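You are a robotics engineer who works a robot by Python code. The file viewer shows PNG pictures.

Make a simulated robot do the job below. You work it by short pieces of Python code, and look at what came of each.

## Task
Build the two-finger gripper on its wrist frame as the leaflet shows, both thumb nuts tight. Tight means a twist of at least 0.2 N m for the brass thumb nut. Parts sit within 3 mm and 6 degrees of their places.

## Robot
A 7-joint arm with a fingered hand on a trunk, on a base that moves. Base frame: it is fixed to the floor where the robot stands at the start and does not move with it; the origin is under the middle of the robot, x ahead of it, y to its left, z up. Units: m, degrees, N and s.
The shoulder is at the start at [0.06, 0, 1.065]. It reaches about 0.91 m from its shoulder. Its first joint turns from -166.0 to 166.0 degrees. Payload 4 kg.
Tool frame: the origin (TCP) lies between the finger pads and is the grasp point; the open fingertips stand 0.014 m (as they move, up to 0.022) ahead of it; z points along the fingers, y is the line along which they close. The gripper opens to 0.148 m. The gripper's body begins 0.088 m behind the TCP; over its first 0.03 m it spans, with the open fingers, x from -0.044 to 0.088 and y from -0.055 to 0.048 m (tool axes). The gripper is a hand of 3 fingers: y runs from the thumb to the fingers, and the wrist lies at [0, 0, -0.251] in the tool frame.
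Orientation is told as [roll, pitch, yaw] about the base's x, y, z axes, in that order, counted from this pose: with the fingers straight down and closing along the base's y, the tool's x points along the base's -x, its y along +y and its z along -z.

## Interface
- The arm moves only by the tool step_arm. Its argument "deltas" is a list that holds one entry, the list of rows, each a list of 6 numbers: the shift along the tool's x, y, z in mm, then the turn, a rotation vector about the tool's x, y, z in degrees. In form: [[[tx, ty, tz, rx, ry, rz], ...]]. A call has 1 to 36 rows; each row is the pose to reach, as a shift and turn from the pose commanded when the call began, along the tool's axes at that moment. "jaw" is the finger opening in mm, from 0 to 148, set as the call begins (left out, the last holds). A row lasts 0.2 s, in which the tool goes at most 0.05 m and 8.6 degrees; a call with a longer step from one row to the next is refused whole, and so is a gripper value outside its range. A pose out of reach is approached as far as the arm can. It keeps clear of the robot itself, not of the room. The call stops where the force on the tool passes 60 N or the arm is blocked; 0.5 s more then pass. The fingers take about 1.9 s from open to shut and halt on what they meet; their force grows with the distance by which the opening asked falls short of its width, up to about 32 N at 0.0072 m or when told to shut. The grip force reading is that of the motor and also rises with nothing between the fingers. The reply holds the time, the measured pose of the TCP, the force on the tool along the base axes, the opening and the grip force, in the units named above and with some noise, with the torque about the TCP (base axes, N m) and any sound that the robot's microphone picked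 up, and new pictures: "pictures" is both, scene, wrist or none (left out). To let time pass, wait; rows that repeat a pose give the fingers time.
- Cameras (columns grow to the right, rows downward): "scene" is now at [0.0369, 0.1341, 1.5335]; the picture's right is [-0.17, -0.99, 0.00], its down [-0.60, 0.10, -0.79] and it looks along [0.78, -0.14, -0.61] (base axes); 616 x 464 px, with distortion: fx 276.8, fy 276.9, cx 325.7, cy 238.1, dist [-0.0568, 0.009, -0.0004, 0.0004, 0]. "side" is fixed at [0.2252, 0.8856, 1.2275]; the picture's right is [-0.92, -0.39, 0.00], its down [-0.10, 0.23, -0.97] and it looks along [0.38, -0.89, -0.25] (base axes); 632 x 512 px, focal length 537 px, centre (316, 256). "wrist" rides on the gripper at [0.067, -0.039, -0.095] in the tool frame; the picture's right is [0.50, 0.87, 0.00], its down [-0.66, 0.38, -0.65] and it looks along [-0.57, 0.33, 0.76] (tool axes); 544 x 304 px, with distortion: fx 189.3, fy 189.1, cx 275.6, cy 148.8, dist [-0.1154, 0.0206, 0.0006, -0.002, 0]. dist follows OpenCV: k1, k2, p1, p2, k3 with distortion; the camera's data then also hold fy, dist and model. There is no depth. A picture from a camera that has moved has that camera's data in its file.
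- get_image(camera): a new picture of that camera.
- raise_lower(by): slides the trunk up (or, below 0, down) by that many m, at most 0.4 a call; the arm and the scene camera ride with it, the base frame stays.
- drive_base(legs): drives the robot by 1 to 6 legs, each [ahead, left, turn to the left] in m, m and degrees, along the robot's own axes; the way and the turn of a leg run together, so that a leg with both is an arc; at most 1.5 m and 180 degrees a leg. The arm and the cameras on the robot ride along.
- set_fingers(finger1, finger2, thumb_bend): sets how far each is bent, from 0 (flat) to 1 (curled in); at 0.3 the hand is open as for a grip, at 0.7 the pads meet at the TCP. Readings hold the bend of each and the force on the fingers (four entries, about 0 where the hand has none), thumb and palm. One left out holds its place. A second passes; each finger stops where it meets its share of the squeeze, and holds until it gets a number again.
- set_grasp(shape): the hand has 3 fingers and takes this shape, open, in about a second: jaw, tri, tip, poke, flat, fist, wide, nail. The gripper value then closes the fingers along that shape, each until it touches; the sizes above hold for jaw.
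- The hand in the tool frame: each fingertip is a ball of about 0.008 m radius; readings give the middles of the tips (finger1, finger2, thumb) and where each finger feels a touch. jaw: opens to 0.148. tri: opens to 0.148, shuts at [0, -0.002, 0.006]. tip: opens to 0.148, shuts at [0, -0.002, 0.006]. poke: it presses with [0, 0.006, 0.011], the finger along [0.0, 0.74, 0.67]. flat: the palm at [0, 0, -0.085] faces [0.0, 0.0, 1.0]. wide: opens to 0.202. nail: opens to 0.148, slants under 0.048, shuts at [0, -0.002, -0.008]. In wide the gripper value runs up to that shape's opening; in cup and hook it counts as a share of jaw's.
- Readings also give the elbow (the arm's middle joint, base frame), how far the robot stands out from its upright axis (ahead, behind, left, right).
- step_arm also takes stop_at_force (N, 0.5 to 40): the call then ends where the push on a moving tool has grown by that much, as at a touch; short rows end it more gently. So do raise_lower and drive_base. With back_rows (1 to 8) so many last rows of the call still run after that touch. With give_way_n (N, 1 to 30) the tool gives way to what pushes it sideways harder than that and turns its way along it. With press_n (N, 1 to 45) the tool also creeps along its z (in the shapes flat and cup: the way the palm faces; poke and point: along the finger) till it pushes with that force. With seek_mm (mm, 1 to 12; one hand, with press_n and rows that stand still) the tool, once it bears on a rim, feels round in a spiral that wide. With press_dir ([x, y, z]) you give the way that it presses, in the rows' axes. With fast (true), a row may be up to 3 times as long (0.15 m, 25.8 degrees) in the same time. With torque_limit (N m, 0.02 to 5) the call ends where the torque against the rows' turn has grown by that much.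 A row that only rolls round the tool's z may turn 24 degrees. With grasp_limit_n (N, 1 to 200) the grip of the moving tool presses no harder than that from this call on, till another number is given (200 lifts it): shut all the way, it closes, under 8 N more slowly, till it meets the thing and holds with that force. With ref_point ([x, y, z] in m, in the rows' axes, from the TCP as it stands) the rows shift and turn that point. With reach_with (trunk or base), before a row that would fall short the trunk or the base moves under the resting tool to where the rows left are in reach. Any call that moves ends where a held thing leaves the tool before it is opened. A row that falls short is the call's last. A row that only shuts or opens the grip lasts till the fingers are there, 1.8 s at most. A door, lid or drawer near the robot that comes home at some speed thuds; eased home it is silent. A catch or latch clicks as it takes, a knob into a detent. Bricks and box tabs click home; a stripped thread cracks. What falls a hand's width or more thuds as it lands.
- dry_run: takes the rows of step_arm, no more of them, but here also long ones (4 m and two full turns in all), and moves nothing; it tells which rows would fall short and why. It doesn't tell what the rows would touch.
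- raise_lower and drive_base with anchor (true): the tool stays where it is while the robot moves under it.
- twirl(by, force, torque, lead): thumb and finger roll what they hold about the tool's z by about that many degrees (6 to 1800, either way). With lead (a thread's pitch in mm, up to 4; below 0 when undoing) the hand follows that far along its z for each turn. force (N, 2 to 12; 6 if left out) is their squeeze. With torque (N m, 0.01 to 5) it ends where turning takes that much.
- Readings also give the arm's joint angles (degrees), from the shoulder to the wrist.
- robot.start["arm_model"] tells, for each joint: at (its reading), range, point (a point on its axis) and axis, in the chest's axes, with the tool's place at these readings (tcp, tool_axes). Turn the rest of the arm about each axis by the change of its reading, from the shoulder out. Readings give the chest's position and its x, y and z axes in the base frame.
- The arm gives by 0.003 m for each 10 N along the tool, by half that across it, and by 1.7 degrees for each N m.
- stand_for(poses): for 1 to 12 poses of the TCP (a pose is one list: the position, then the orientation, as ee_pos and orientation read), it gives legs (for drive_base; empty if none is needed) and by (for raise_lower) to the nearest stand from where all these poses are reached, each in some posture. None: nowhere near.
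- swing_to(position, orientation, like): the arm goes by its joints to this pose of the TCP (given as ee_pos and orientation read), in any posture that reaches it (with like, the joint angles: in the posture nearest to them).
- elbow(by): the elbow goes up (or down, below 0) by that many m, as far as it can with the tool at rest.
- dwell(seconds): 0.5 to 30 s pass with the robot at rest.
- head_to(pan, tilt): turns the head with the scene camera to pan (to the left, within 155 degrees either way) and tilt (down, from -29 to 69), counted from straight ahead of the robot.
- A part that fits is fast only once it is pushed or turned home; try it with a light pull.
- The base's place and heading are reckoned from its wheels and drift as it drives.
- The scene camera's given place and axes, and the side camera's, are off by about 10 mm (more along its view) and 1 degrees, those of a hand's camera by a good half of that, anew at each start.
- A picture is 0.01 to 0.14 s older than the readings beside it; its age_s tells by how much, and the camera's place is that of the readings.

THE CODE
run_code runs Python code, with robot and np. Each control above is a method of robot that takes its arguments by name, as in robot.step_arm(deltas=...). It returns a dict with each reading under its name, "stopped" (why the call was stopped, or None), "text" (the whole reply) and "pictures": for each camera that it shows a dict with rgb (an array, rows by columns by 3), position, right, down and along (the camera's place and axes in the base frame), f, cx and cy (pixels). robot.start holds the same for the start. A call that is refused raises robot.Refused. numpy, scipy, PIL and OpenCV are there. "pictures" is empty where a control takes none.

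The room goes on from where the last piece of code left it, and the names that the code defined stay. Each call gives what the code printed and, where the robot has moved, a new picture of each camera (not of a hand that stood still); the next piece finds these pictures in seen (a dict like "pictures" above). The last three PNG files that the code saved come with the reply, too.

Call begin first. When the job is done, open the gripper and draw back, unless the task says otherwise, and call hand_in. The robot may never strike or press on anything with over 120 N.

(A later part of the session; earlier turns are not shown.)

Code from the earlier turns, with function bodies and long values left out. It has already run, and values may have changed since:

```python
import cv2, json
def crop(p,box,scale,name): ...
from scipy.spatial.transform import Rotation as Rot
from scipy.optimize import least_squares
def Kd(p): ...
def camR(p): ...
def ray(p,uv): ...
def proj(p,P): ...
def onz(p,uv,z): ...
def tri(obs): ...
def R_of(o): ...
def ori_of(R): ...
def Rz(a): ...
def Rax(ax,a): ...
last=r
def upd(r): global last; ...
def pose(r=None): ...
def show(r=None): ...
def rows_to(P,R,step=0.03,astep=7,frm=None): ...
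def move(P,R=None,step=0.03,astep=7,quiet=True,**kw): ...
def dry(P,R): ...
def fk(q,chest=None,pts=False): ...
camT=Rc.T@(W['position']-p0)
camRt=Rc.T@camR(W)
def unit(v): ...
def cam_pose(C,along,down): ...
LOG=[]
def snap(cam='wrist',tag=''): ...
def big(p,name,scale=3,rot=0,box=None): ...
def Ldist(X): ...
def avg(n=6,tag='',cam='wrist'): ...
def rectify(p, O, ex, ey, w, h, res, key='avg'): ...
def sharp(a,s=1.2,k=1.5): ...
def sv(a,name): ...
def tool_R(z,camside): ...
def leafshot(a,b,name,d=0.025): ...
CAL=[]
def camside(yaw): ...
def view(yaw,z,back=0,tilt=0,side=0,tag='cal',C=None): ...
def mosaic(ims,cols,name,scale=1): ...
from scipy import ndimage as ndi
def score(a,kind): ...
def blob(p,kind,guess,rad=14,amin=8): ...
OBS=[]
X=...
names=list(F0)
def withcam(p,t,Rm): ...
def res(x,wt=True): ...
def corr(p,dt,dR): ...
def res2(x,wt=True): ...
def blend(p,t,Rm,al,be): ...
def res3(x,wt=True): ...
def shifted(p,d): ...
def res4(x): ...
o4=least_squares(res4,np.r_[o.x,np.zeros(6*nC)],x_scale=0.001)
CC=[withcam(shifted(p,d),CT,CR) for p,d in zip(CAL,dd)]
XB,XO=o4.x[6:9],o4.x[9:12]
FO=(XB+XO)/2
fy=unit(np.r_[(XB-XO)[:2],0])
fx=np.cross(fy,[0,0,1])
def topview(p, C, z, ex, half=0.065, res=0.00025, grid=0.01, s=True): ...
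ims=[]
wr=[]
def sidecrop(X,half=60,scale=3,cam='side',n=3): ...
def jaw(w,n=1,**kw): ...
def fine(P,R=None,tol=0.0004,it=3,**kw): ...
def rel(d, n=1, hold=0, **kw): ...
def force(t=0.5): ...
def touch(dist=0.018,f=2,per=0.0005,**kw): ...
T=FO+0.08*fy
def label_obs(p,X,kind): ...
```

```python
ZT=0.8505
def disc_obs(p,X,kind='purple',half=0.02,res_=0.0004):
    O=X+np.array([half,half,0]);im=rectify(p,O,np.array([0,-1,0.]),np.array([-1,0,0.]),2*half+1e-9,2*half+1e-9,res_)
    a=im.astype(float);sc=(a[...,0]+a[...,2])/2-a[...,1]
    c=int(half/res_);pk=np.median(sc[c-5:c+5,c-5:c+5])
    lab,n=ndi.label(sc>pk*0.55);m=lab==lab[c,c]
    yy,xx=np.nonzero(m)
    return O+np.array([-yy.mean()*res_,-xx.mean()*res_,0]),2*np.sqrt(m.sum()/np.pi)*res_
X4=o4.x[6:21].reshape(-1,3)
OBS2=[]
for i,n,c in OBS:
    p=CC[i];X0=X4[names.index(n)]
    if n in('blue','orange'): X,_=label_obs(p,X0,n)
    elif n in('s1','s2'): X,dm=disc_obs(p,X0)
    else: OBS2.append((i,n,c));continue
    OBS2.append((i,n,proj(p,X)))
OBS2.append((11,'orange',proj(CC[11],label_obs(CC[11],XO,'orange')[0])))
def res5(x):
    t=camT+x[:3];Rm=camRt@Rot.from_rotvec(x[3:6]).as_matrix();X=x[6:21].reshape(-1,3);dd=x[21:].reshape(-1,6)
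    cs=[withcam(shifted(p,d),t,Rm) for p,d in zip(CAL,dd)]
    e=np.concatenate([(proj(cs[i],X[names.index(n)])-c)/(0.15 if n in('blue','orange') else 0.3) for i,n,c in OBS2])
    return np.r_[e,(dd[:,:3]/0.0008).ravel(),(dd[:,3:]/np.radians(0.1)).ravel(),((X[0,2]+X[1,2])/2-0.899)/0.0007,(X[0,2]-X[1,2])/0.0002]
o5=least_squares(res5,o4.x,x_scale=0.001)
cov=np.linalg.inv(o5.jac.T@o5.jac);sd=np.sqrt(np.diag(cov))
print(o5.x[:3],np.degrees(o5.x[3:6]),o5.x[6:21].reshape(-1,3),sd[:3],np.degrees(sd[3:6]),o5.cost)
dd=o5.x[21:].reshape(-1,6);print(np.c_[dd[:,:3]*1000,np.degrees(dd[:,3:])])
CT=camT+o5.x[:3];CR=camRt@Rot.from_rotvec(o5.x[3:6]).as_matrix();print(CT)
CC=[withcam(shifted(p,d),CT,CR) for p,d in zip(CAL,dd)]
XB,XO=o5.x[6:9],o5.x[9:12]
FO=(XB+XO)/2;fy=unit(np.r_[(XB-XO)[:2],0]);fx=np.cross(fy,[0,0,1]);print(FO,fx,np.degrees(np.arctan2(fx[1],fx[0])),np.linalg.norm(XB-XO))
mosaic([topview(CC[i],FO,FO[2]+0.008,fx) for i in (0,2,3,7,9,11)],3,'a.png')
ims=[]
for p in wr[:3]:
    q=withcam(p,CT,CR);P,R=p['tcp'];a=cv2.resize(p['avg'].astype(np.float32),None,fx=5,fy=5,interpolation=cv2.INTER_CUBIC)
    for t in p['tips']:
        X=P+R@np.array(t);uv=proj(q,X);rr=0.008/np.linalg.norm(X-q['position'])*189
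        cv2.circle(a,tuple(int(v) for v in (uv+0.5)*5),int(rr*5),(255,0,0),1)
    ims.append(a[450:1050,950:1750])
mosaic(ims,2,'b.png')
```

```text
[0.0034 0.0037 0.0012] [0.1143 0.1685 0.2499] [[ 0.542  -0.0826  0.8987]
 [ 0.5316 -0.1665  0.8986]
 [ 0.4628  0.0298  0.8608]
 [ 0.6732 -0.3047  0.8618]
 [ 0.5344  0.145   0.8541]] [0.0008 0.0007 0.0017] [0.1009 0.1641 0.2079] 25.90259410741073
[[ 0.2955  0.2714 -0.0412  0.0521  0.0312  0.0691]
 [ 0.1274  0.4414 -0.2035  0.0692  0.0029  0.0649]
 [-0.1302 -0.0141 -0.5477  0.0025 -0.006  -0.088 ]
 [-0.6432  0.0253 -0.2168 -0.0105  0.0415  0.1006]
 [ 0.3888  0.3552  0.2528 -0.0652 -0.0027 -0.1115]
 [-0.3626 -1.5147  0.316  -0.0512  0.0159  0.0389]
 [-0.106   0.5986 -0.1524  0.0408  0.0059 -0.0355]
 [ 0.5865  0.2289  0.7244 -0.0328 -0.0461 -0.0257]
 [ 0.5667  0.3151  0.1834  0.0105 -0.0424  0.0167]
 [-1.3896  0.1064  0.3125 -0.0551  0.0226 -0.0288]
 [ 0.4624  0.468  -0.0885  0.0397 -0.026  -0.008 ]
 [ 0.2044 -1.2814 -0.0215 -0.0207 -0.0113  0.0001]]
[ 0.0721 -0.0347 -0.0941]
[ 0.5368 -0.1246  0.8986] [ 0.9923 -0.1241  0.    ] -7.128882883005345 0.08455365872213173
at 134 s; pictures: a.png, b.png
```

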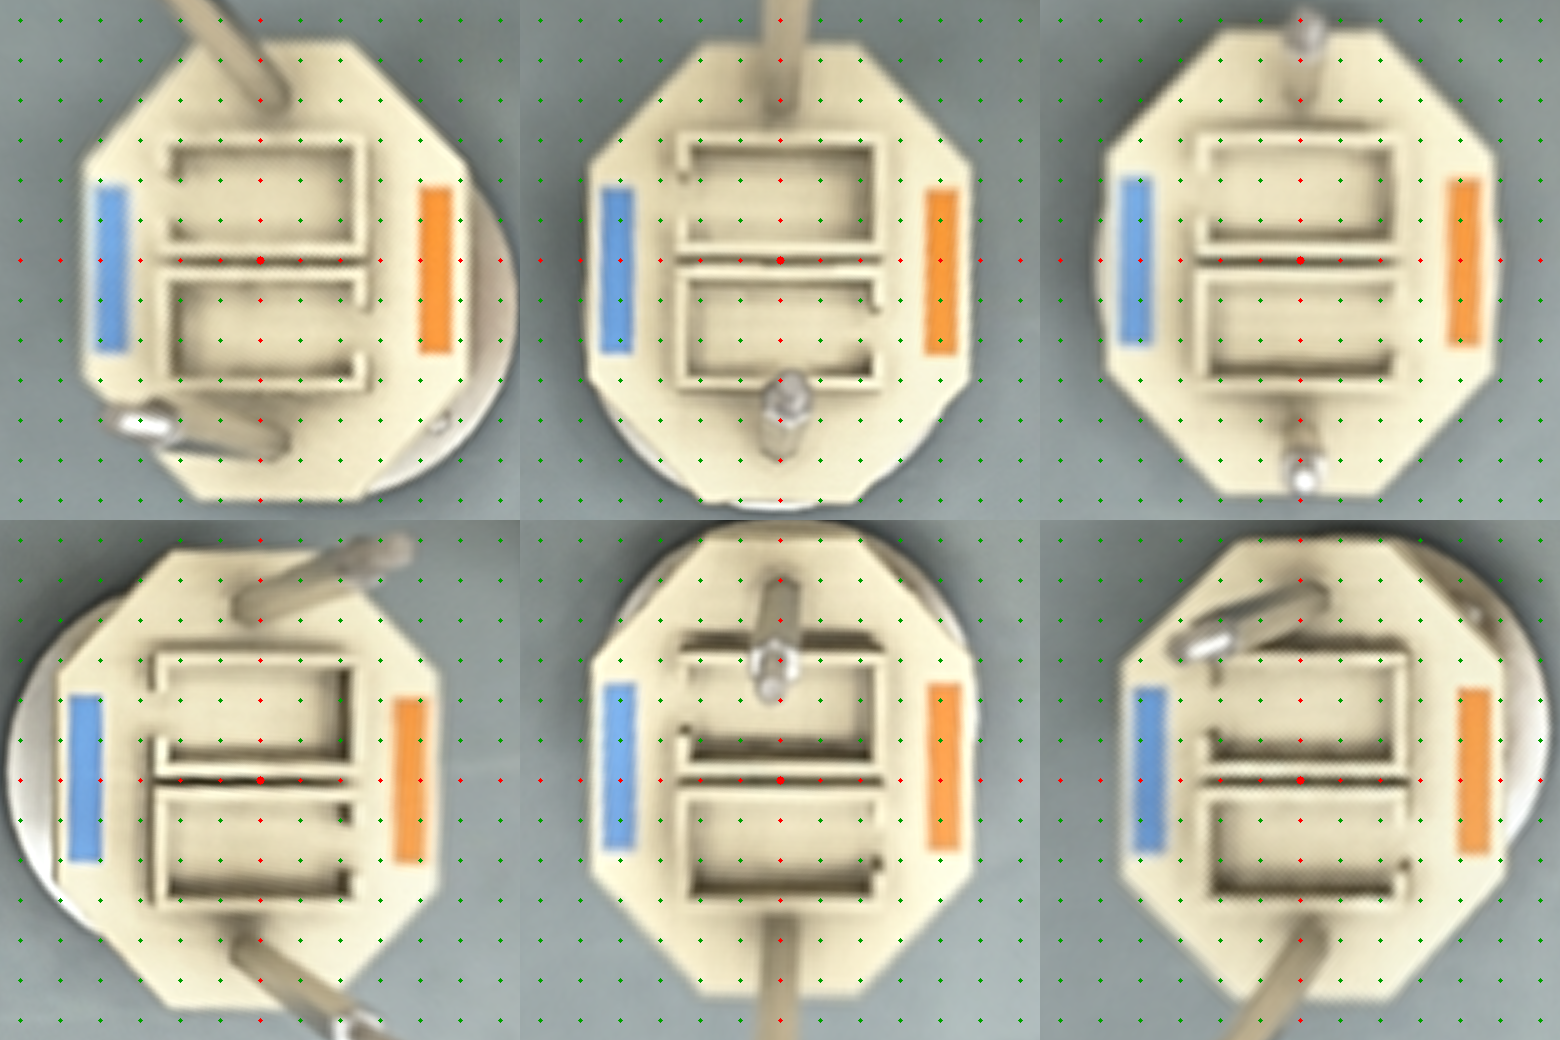

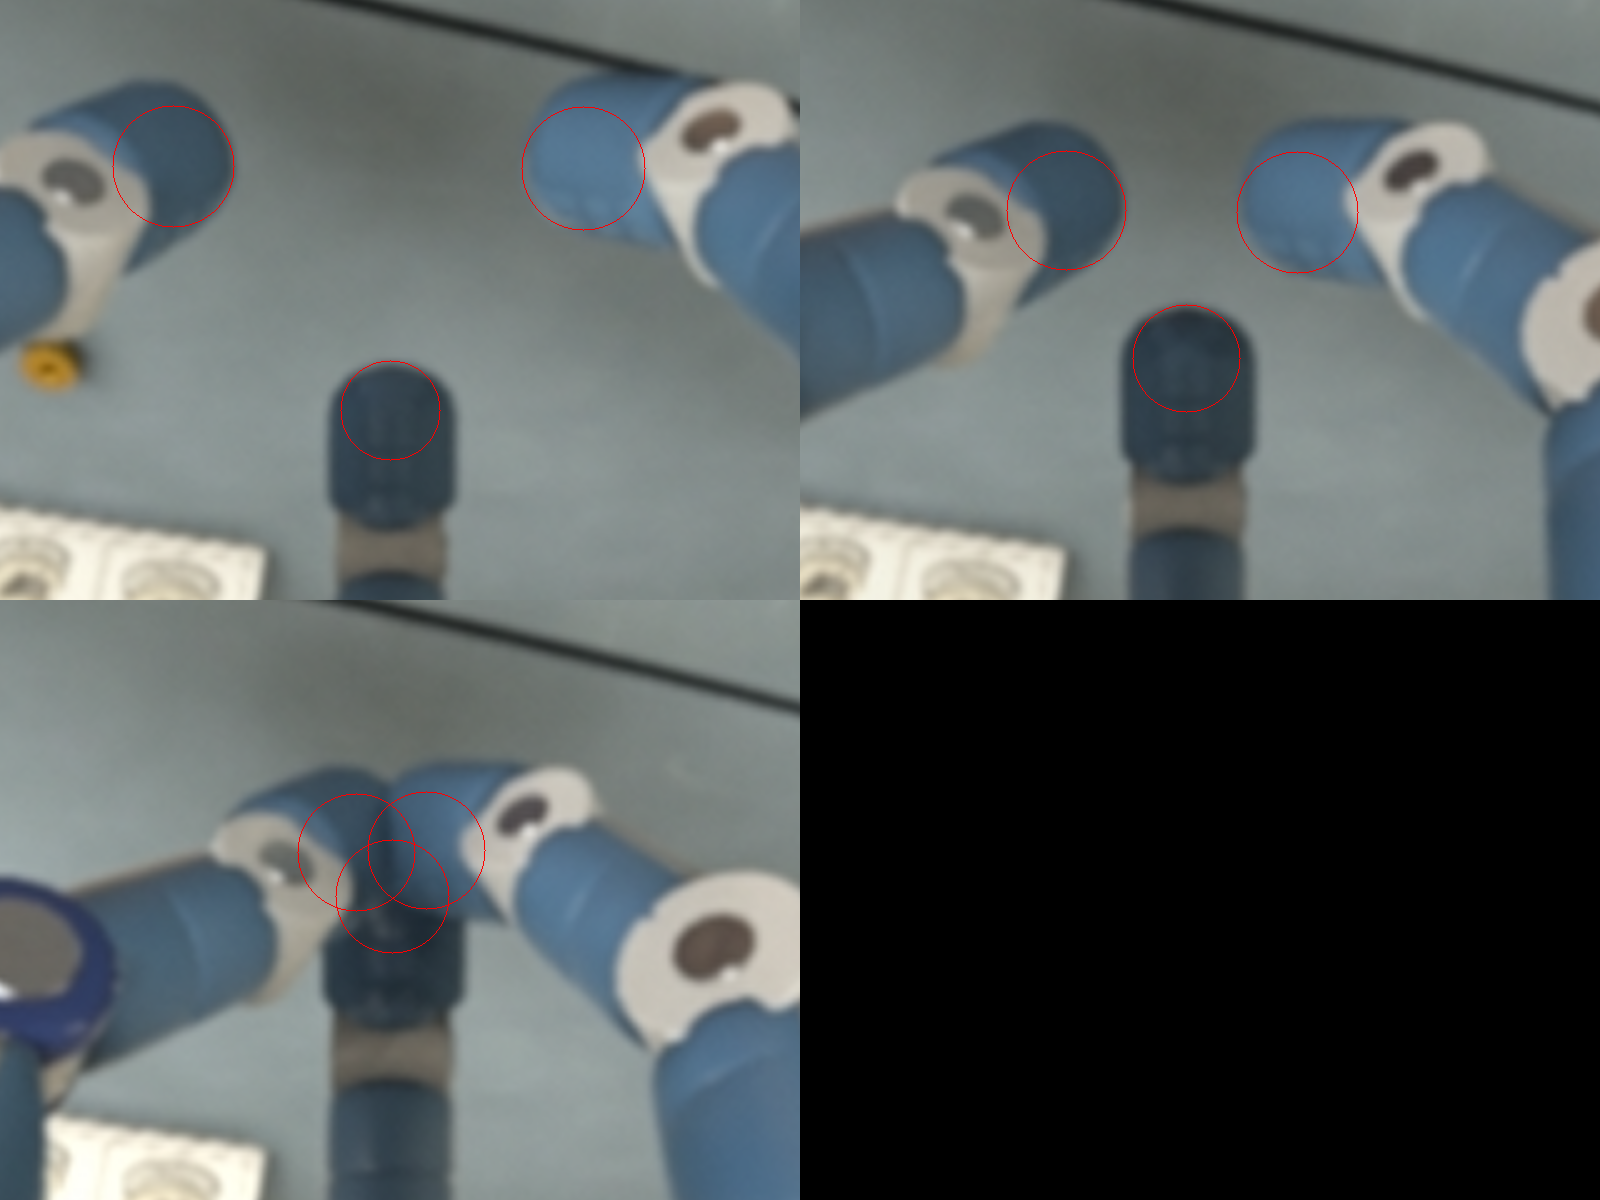

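```python
def W_(p): return withcam(p,CT,CR)
def shot(tag='',n=4): return W_(avg(n,tag))
def zoom(p,X,half=50,scale=5,lines=None,pts=None,flip=True,sh=0.8):
    u,v=proj(p,X);u=round(u);v=round(v)
    a=cv2.getRectSubPix(np.array(p.get('avg',p['rgb']),np.float32),(2*half+1,2*half+1),(float(u),float(v)))
    if sh: a=sharp(a,1.2,sh)
    a=cv2.resize(a,None,fx=scale,fy=scale,interpolation=cv2.INTER_CUBIC);a=np.clip(a,0,255).astype(np.uint8).copy()
    def T(X): return ((np.atleast_2d(proj(p,X))-[u-half,v-half]+0.5)*scale-0.5)
    for L in lines or []:
        L=np.array(L);Q=np.concatenate([np.linspace(L[i],L[i+1],4) for i in range(len(L)-1)])
        cv2.polylines(a,[np.round(T(Q)*16).astype(np.int32)],False,(255,0,0),1,cv2.LINE_AA,4)
    for X_ in pts if pts is not None else []:
        cv2.circle(a,tuple(np.round(T(X_)[0]).astype(int).tolist()),3,(0,255,0),-1)
    if flip and p.get('cam')=='wrist': a=a[::-1,::-1].copy()
    return a
def gam(a,g=0.6): return (np.clip(a,0,255)/255.)**g*255
jaw(110)
p=shot();Sv=onz(p,proj(p,[0.655,0.18,0.87]),0.87)
c=blob(p,'dark',proj(p,[0.655,0.18,0.87]),20);Sv=onz(p,c,0.868);print(Sv)
V=[]
for yaw in(-23,-110,-200):
    move([Sv[0],Sv[1],0.96],[0,0,yaw]) if yaw==-23 else None
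    cs=camside(yaw);move([Sv[0]+0.0*cs[0],Sv[1]+0.0*cs[1],0.925],[0,0,yaw]);upd(robot.dwell(seconds=0.5));V.append(shot('servo1'))
mosaic([gam(zoom(p,Sv,50,5)) for p in V],3,'a.png')
```

```text
[0.6564 0.1848 0.868 ]
at 146 s; pictures: scene, wrist, side, a.png
```

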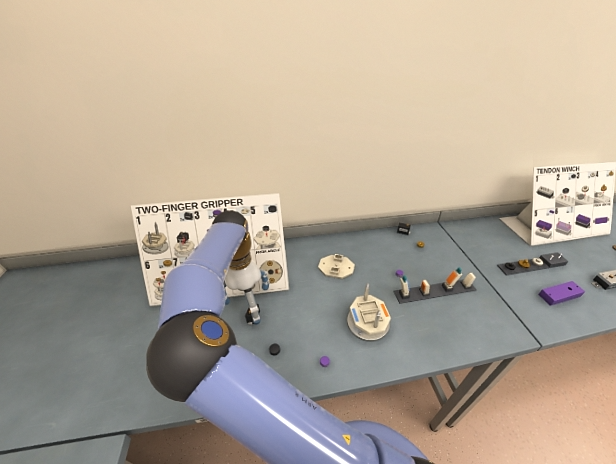

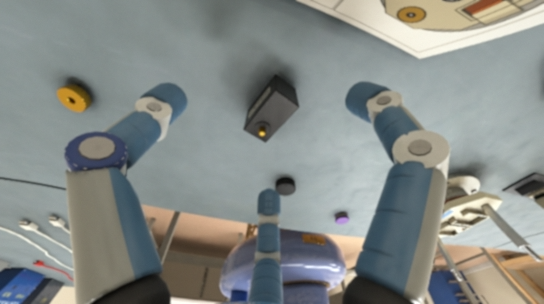

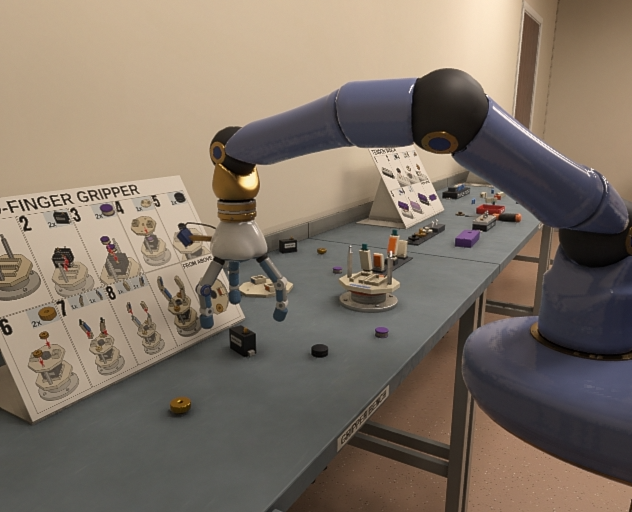

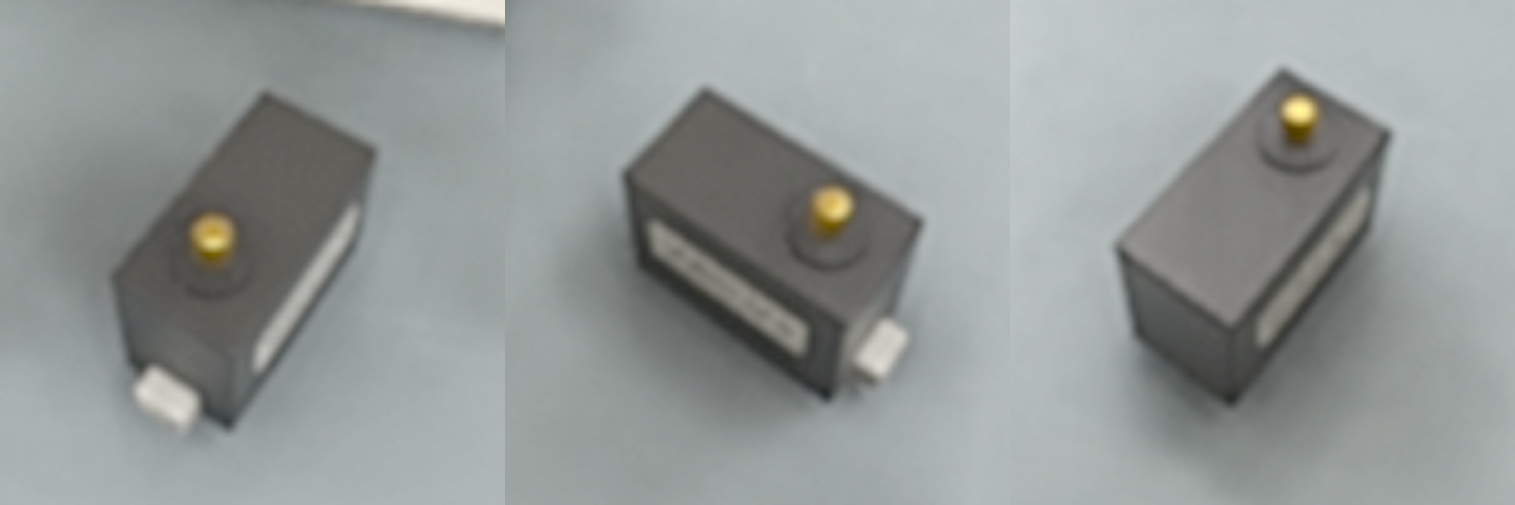

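```python
def unz(p,X,xy,half=50,scale=5,flip=True):
    u,v=proj(p,X);u=round(u);v=round(v);N=(2*half+1)*scale
    x,y=xy
    if flip and p.get('cam')=='wrist': x,y=N-1-x,N-1-y
    return np.array([(x+0.5)/scale-0.5+u-half,(y+0.5)/scale-0.5+v-half])
cl=[{(1,-1,1):(113,272),(1,1,1):(237,345),(-1,-1,1):(266,90),(-1,1,1):(378,149),(1,1,0):(231,432),(1,-1,0):(130,358),'s':(213,235)},
{(-1,-1,1):(118,173),(-1,1,1):(200,87),(1,1,1):(421,218),(1,-1,1):(338,312),(1,-1,0):(326,402),(-1,-1,0):(136,264),'s':(327,206)},
{(1,1,1):(272,68),(1,-1,1):(382,132),(-1,1,1):(106,246),(-1,-1,1):(227,326),(-1,-1,0):(221,406),(-1,1,0):(126,335),'s':(289,110)}]
def rs(x):
    cx,cy,yaw,L,Wd,H,sx,sz=x[:8];e=[]
    for i,(p,c) in enumerate(zip(V,cl)):
        d=x[8+3*i:11+3*i]
        for k,xy in c.items():
            l=np.array([sx,0,sz]) if k=='s' else np.array([k[0]*L/2,k[1]*Wd/2,k[2]*H])
            e+=list((proj(p,np.array([cx,cy,ZT])+Rz(yaw)@l+d)-unz(p,Sv,xy))/0.4)
        e+=list(d/0.0007)
    return np.array(e)
os_=least_squares(rs,[0.656,0.185,160,0.044,0.022,0.035,0.01,0.042]+[0]*9,x_scale=[0.001]*2+[1]+[0.001]*14)
print(os_.x,os_.cost)
```

```text
[  0.6548   0.184  152.3403   0.0438   0.0224   0.0356   0.0113   0.0433
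   0.0003   0.0012   0.0003   0.0003  -0.0013   0.0001  -0.0006   0.0001
   0.0006] 38.94211928429148
at 146 s; pictures: none, as the robot has not moved
```

```python
def dirv(a): return np.array([np.cos(np.radians(a)),np.sin(np.radians(a)),0])
def servo_lines(C,R):
    L,Wd,H=0.022,0.011,0.0355
    c=lambda a,b,h: C+R@np.array([a*L,b*Wd,h*H])
    ls=[[c(1,1,h),c(1,-1,h),c(-1,-1,h),c(-1,1,h),c(1,1,h)] for h in(0,1)]+[[c(a,b,0),c(a,b,1)] for a in(1,-1) for b in(1,-1)]
    return ls+[[C+R@np.array([0.011,0,H]),C+R@np.array([0.011,0,0.0433])]]
S1=np.array([os_.x[0],os_.x[1],ZT]);a1=os_.x[2]
yaw=a1+90-210
move([Sv[0],Sv[1],0.94],[0,0,-100]);move([Sv[0],Sv[1],0.94],[0,0,0])
G=S1-0.0185*dirv(a1+90)
jaw(76)
fine([G[0],G[1],0.92],[0,0,yaw]);p=shot();z1=gam(zoom(p,S1+[0,0,0.02],70,4,servo_lines(S1,Rz(a1))))
fine([G[0],G[1],0.885],[0,0,yaw],step=0.01,stop_at_force=4);show();p=shot();z2=gam(zoom(p,S1+[0,0,0.02],70,4,servo_lines(S1,Rz(a1))))
mosaic([z1,z2],2,'a.png');print(last['joint angles'])
```

```text
t 159.3 pos [0.6649, 0.2007, 0.8845] ori [-0.1, -0.3, 32.3] F [-0.4, 0.8, -0.1] M [-0.01, -0.04, -0.01] w 0.0758 gf 0.0 stop None
   >> joints allow a turn about the tool's z of: [310.0, -100.0]
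[-40.4, 45.8, -19.6, 78.7, 16.5, 58.0, -113.7]
at 159 s; pictures: scene, wrist, side, a.png
```

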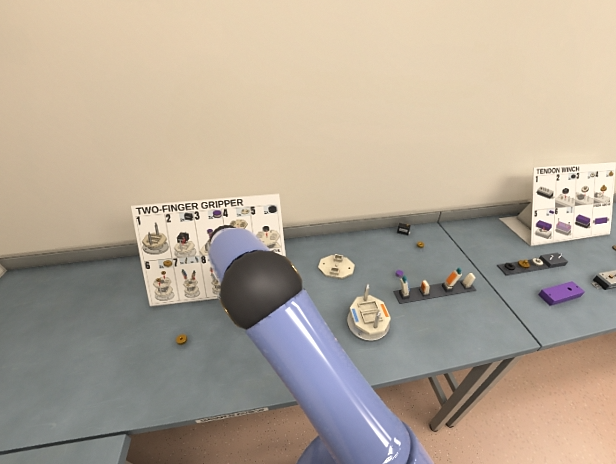

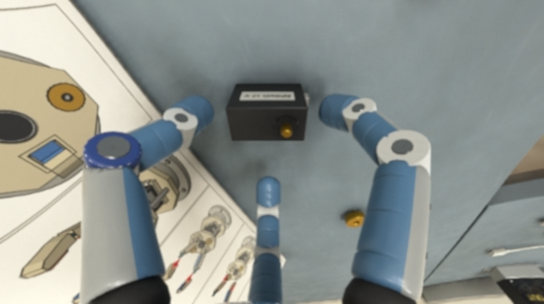

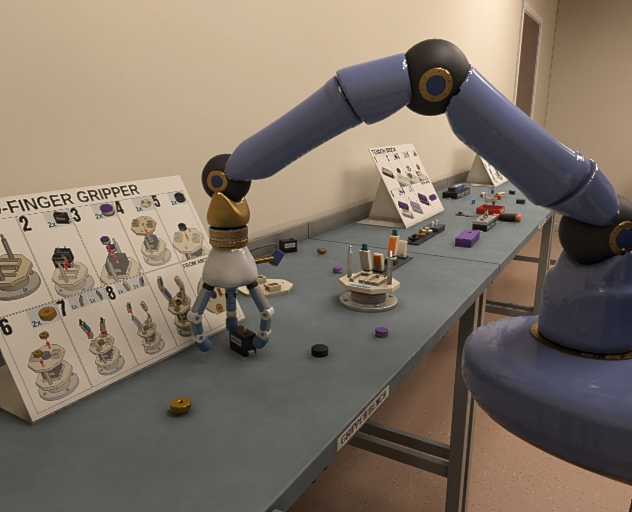

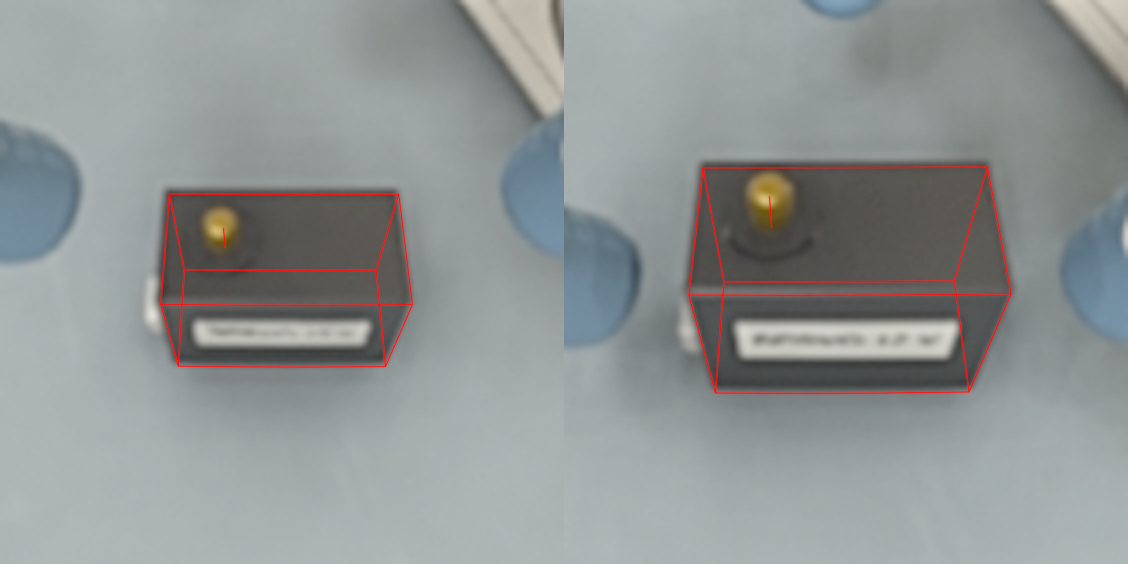

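```python
def fing():
    print('  w',last['grip_width'],'gf',last['grip_force'],'ff',last['finger forces'],'tips',last['fingertips'],'touch',last.get('touch'),'F',last.get('mean force',last['ft_force']))
for w in (62,56,52,48):
    jaw(w,2);print(w);fing()
p=shot();sv(gam(zoom(p,S1+[0,0,0.02],80,5,servo_lines(S1,Rz(a1)))),'a.png')
```

```text
62
  w 0.061 gf 0.1 ff [0.0, 0.0, 0.0, 0.1, 0.1, 0.1] tips [[0.0332, 0.0192, 0.0068], [-0.0332, 0.019, 0.0049], [-0.0002, -0.0398, 0.0058]] touch None F [-0.08, -0.17, 0.12]
56
  w 0.055 gf 0.0 ff [0.1, 0.1, 0.0, 0.0, 0.0, 0.0] tips [[0.0323, 0.0174, 0.0062], [-0.0308, 0.0181, 0.0062], [0.0006, -0.0357, 0.0062]] touch None F [0.24, 0.02, -0.02]
52
  w 0.0478 gf 4.0 ff [6.3, 0.0, 0.1, 0.0, 6.3, 0.1] tips [[0.0254, 0.0189, 0.005], [-0.0175, 0.0093, 0.0025], [-0.0004, -0.0318, 0.0058]] touch [[0.0241, 0.0135, 0.0047], None, [0.0023, -0.0275, 0.006]] F [0.01, 0.09, 0.12]
48
  w 0.0484 gf 0.1 ff [0.9, 0.0, 0.1, 0.0, 1.1, 0.1] tips [[0.0271, 0.0204, 0.0055], [-0.0193, 0.0114, 0.0026], [0.0001, -0.0345, 0.0058]] touch [[0.0241, 0.0136, 0.0055], None, [0.0038, -0.0272, 0.006]] F [-0.05, 0.0, -0.15]
at 163 s; pictures: scene, wrist, side, a.png
```

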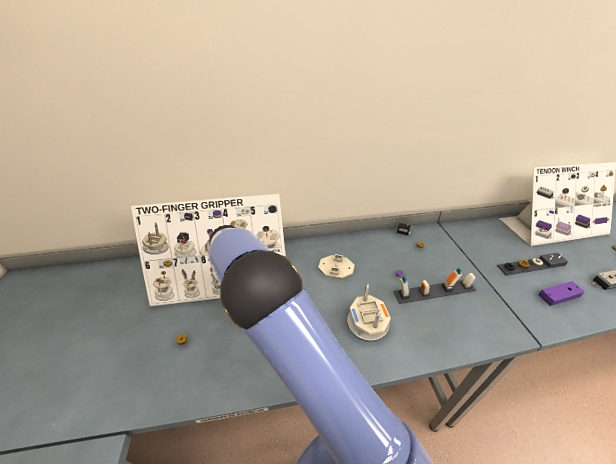

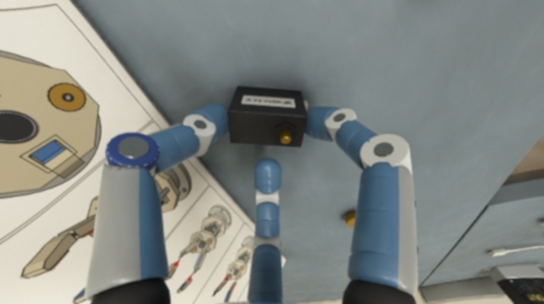

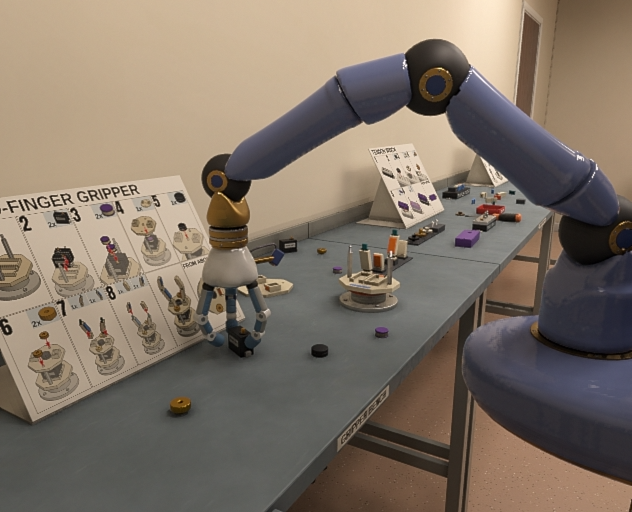

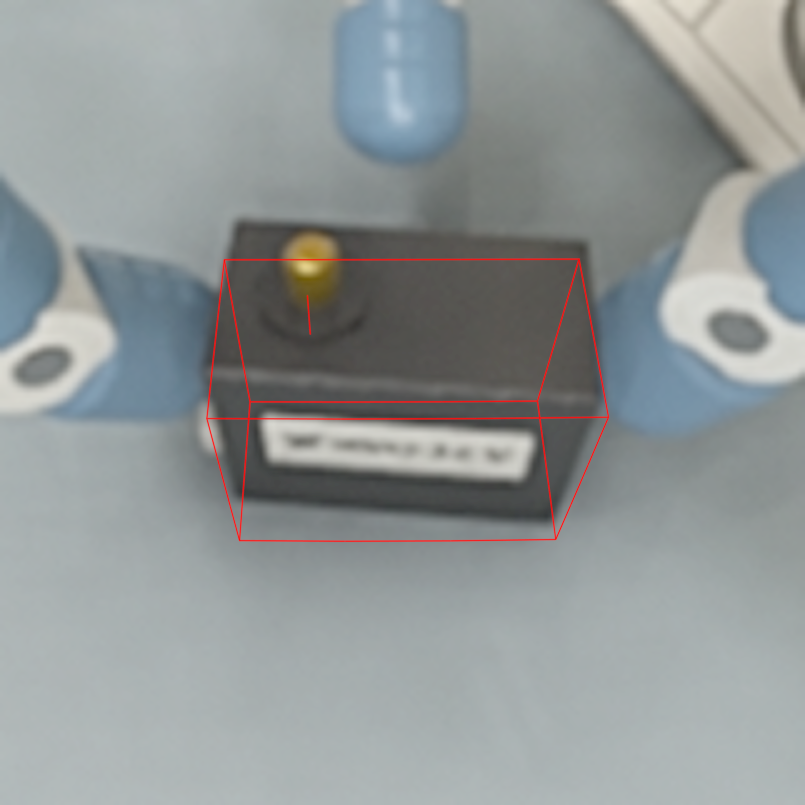

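```python
upd(robot.step_arm(deltas=[[[0]*6]],grasp_limit_n=14));fing()
upd(robot.set_fingers(finger2=0.52));fing();print(last['bend'])
upd(robot.set_fingers(finger1=0.68,thumb_bend=0.68));fing();print(last['bend'])
upd(robot.dwell(seconds=1));fing()
p=shot();sv(gam(zoom(p,S1+[0,0,0.02],80,5,servo_lines(S1,Rz(a1)))),'a.png')
```

```text
w 0.0483 gf 0.0 ff [1.1, 0.0, 0.0, 0.1, 1.0, 0.0] tips [[0.0271, 0.0204, 0.0055], [-0.0193, 0.0114, 0.0026], [0.0001, -0.0345, 0.0058]] touch [[0.024, 0.0131, 0.0058], None, [0.0032, -0.0271, 0.0058]] F [-0.24, -0.16, 0.59]
  w 0.0446 gf 1.2 ff [1.5, 0.1, 0.0, 0.0, 1.6, 0.0] tips [[0.0268, 0.0197, 0.0048], [-0.035, 0.0197, 0.0066], [-0.0008, -0.0332, 0.0057]] touch [[0.0243, 0.0144, 0.005], None, [0.0027, -0.0272, 0.0048]] F [0.02, 0.03, -0.08]
[0.57, 0.53, 0.56]
  w 0.0431 gf 3.7 ff [4.1, 0.0, 0.1, 0.0, 4.0, 0.1] tips [[0.027, 0.0191, 0.0088], [-0.035, 0.0197, 0.0066], [-0.0002, -0.0317, 0.0079]] touch [[0.0251, 0.0139, 0.0082], None, [0.003, -0.027, 0.0085]] F [0.27, -0.11, 2.13]
[0.56, 0.52, 0.59]
  w 0.0431 gf 3.9 ff [4.0, 0.1, 0.1, 0.0, 3.9, 0.1] tips [[0.027, 0.0191, 0.0088], [-0.035, 0.0197, 0.0066], [-0.0002, -0.0317, 0.0079]] touch [[0.0249, 0.0146, 0.0077], None, [0.0022, -0.0271, 0.0079]] F [-0.34, -0.18, 3.75]
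at 167 s; pictures: scene, wrist, side, a.png
```

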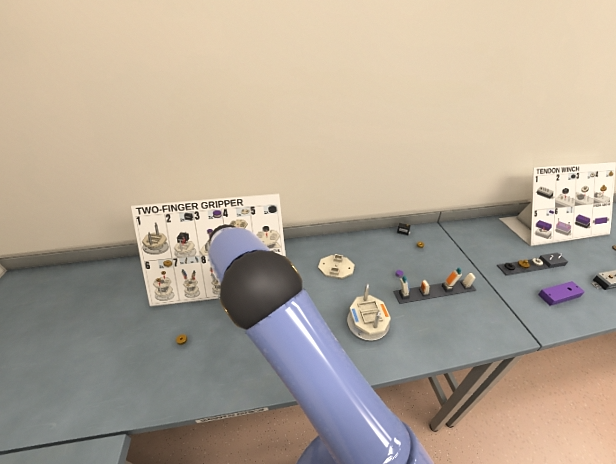

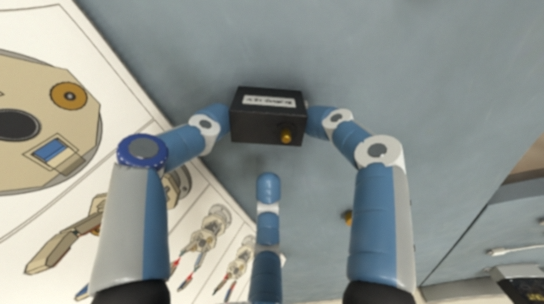

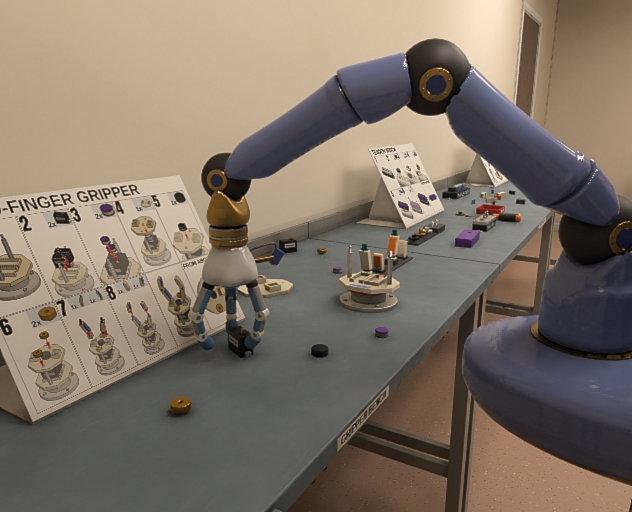

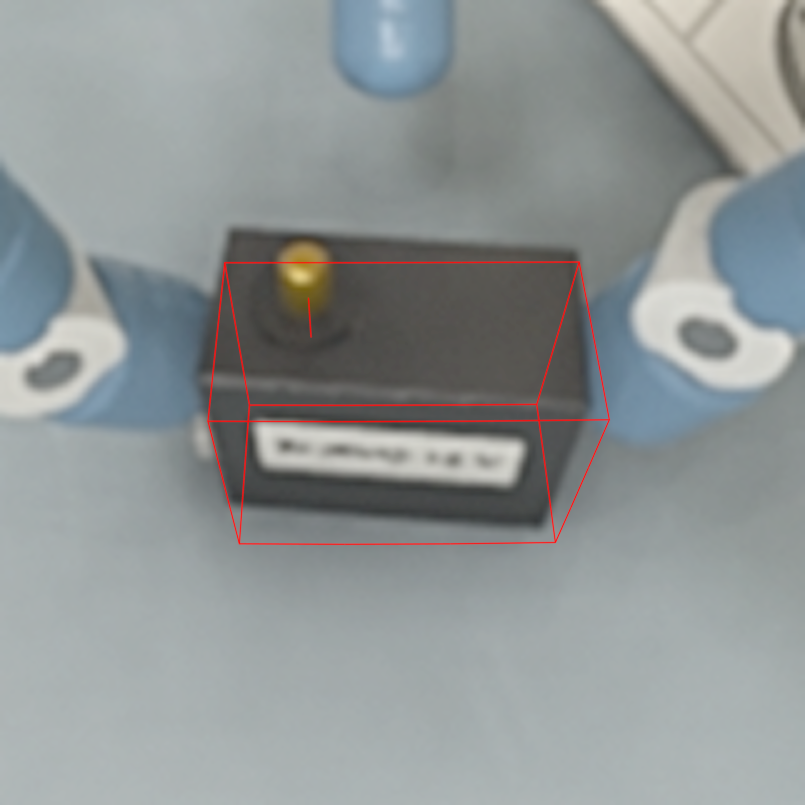

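```python
upd(robot.step_arm(deltas=[[[0,0,-1,0,0,0]]],grasp_limit_n=24));fing()
upd(robot.set_fingers(finger1=0.68,thumb_bend=0.68));fing();print(last['bend'])
rel([0,0,0.012],4);fing();show()
rel([0,0,0.04],4);print(force(1));fing();show()
p=shot();H0=pose()[0]+pose()[1]@[0.016,-0.009,0.015]
mosaic([gam(zoom(p,H0,60,5)),gam(zoom(avg(4,cam='side'),H0,27,11,sh=0))],2,'a.png');ph=p
```

```text
w 0.0431 gf 4.1 ff [4.1, 0.0, 0.0, 0.1, 3.9, 0.1] tips [[0.027, 0.0191, 0.0088], [-0.035, 0.0197, 0.0066], [-0.0002, -0.0317, 0.0079]] touch [[0.0251, 0.0145, 0.0083], None, [0.0032, -0.0264, 0.0088]] F [0.4, 0.1, 3.6]
  w 0.0401 gf 7.0 ff [7.0, 0.0, 0.1, 0.1, 7.3, 0.0] tips [[0.0267, 0.0208, 0.0106], [-0.035, 0.0197, 0.0066], [0.0, -0.0278, 0.0095]] touch [[0.0257, 0.0181, 0.0094], None, [0.0023, -0.023, 0.0104]] F [0.32, -0.17, 5.25]
[0.55, 0.52, 0.64]
  w 0.04 gf 6.1 ff [6.4, 0.0, 0.0, 0.0, 6.5, 0.0] tips [[0.0277, 0.0194, 0.0108], [-0.035, 0.0197, 0.0066], [0.0, -0.0265, 0.0102]] touch [[0.0253, 0.0191, 0.0111], None, [0.0032, -0.0223, 0.0102]] F [-0.1, 0.4, -0.3]
t 168.9 pos [0.6651, 0.2005, 0.8966] ori [-0.2, -0.3, 32.3] F [-0.1, 0.4, -0.3] M [0.02, -0.01, 0.02] w 0.04 gf 6.1 stop None
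   >> touch: [[0.0253, 0.0191, 0.0111], -, [0.0032, -0.0223, 0.0102]]
   >> joints allow a turn about the tool's z of: [310.0, -100.0]
[-0.24 -0.11 -0.68]
  w 0.04 gf 6.9 ff [6.5, 0.0, 0.0, 0.1, 6.5, 0.1] tips [[0.0277, 0.0194, 0.0108], [-0.035, 0.0197, 0.0066], [0.0, -0.0265, 0.0102]] touch [[0.0254, 0.0181, 0.0112], None, [0.0033, -0.0224, 0.0089]] F [-0.24, -0.11, -0.68]
t 171.0 pos [0.6646, 0.1999, 0.9351] ori [0.0, 0.4, 32.2] F [-0.24, -0.11, -0.68] M [0.01, -0.02, 0.01] w 0.04 gf 6.9 stop None
   >> touch: [[0.0254, 0.0181, 0.0112], -, [0.0033, -0.0224, 0.0089]]
at 171 s; pictures: scene, wrist, side, a.png
```

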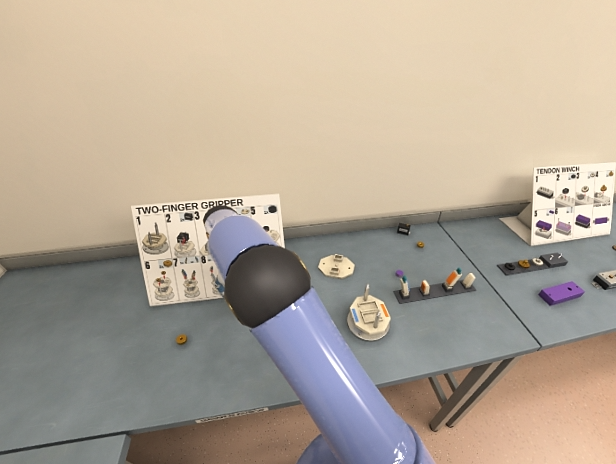

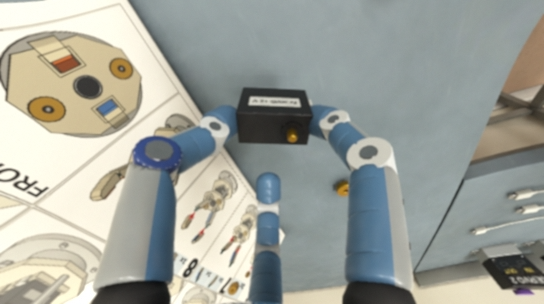

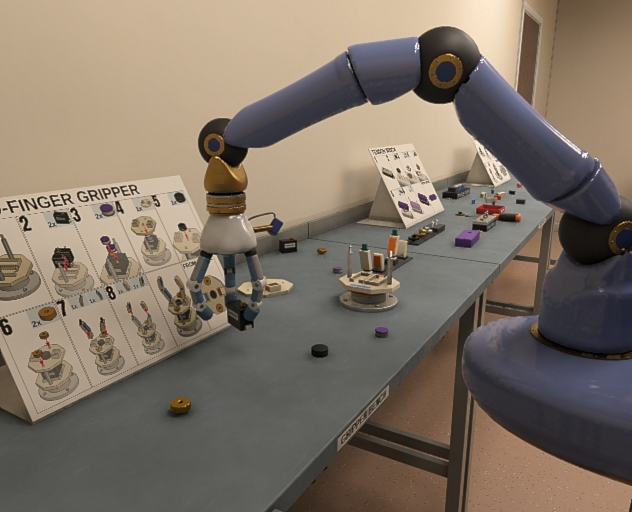

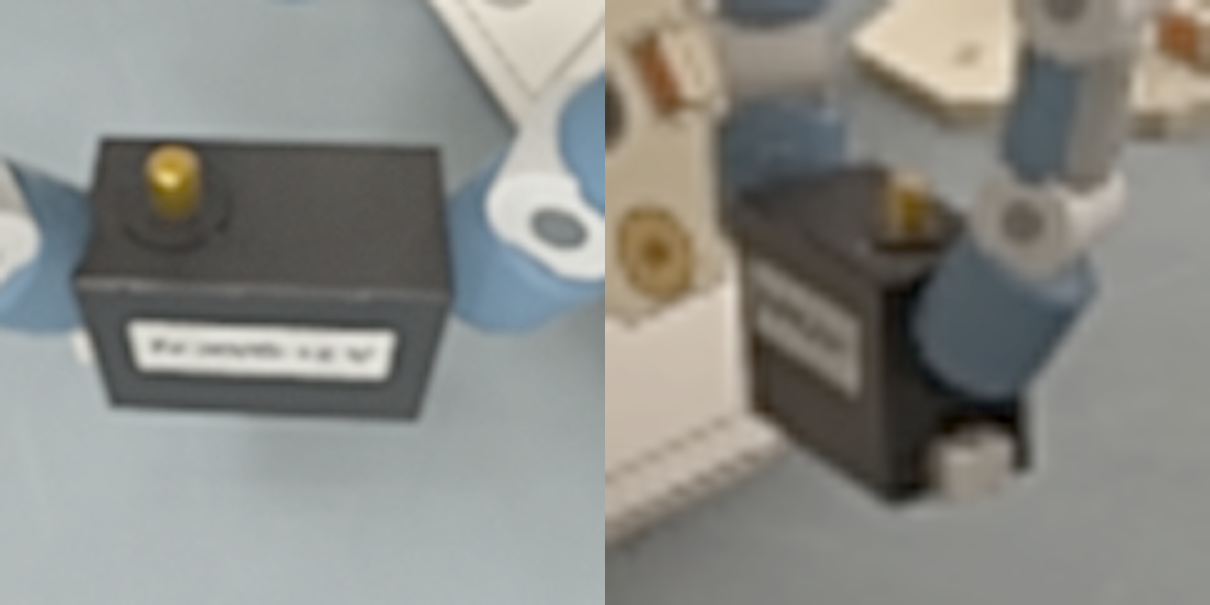

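```python
def edge_meas(p,A,B,n=8,rng=2.5,trim=0.12,pol=0):
    t=np.linspace(trim,1-trim,n)[:,None];X=A+(B-A)*t
    uv=np.atleast_2d(proj(p,X));uv2=np.atleast_2d(proj(p,X+(B-A)*0.01));d=uv2-uv;d/=np.linalg.norm(d,axis=1,keepdims=True)
    nn=np.c_[-d[:,1],d[:,0]];ss=np.arange(-rng-0.5,rng+0.51,0.125)
    img=np.array(p.get('avg',p['rgb']),np.float32);out=[]
    for k in range(n):
        prof=0
        for o_ in(-1,0,1):
            g=(uv[k]+o_*d[k]+ss[:,None]*nn[k])
            prof=prof+np.stack([ndi.map_coordinates(img[...,c],[g[:,1],g[:,0]],order=3,mode='nearest',prefilter=False) for c in range(3)],1)/3
        gr=prof[8:]-prof[:-8];m=np.linalg.norm(gr,axis=1);s_=ss[4:-4]
        i=m.argmax()
        if 0<i<len(m)-1 and m[i]>5: out.append((t[k,0],uv[k]+s_[i]*nn[k],nn[k],m[i]))
    return out
def fit_edges(views,model,x0,prior,its=(3,2,1.5),sig=0.3,verbose=False):
    # model(x,i,p)-> list of (A,B)
    x=np.array(x0,float)
    for rng in its:
        M=[[edge_meas(p,A,B,rng=rng,n=int(np.clip(np.linalg.norm(proj(p,A)-proj(p,B))/4,3,10))) for A,B in model(x,i,p)] for i,p in enumerate(views)]
        def f(x):
            e=[]
            for i,p in enumerate(views):
                Xs=[];U=[];N=[]
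                for (A,B),ms in zip(model(x,i,p),M[i]):
                    for t,uv,nn,m in ms: Xs.append(A+(B-A)*t);U.append(uv);N.append(nn)
                if Xs: e.append(((np.atleast_2d(proj(p,np.array(Xs)))-np.array(U))*np.array(N)).sum(1)/sig)
            return np.r_[np.concatenate(e),prior(x)]
        o=least_squares(f,x,loss='soft_l1',x_scale='jac');x=o.x
    sd=np.sqrt(np.diag(np.linalg.pinv(o.jac.T@o.jac)))
    if verbose: print('n',len(o.fun),'rms px',np.sqrt(np.mean(o.fun**2))*sig,'sd',sd)
    return x
def box_sil(C,R,dims,cam):
    L,Wd,H=dims;c=R.T@(cam-C)
    lo=np.array([-L/2,-Wd/2,0]);hi=np.array([L/2,Wd/2,H])
    vis=lambda ax,s: c[ax]>hi[ax] if s else c[ax]<lo[ax]
    E=[]
    for ax in range(3):
        a,b=[k for k in range(3) if k!=ax]
        for sa in(0,1):
            for sb in(0,1):
                if vis(a,sa)!=vis(b,sb):
                    A=np.zeros(3);A[a]=(lo,hi)[sa][a];A[b]=(lo,hi)[sb][b];B=A.copy();A[ax]=lo[ax];B[ax]=hi[ax]
                    E.append((A,B))
    return E
pre=[W_(p) for p in LOG[-5:]];print([(p['tcp'][0]) for p in pre])
VV=V+pre[:2]
sil=[box_sil(S1,Rz(a1),(1,1,1)*np.array([0.044,0.022,0.0355]),p['position']) for p in VV]
def m1(x,i,p):
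    sc=x[3:6]/np.array([0.044,0.022,0.0355]);C=np.array([x[0],x[1],ZT])+x[6+3*i:9+3*i]
    return [(C+Rz(x[2])@(A*sc),C+Rz(x[2])@(B*sc)) for A,B in sil[i]]
x=fit_edges(VV,m1,[S1[0],S1[1],a1,0.044,0.022,0.0355]+[0]*15,lambda x:x[6:]/0.0006,verbose=True);print(x)
mosaic([gam(zoom(p,S1+[0,0,0.02],50,5,m1(x,i,p))) for i,p in enumerate(VV)],3,'a.png')
```

```text
[array([0.6649, 0.2007, 0.8845]), array([0.6648, 0.2006, 0.8847]), array([0.6641, 0.2007, 0.8846]), array([0.6646, 0.1999, 0.9351]), array([0.6646, 0.1999, 0.9351])]
n 209 rms px 0.4579899572126318 sd [0.0003 0.0005 0.1588 0.0001 0.0001 0.0002 0.0004 0.0005 0.0005 0.0003
 0.0006 0.0005 0.0004 0.0005 0.0005 0.0003 0.0005 0.0003 0.0004 0.0005
 0.0004]
[  0.6552   0.1847 152.2251   0.0448   0.0227   0.0354   0.0001   0.0011
  -0.0003  -0.0001  -0.0014   0.0003  -0.0004  -0.0007   0.0019  -0.0002
  -0.0001   0.0004   0.0014   0.0025  -0.0002]
at 171 s; pictures: a.png
```

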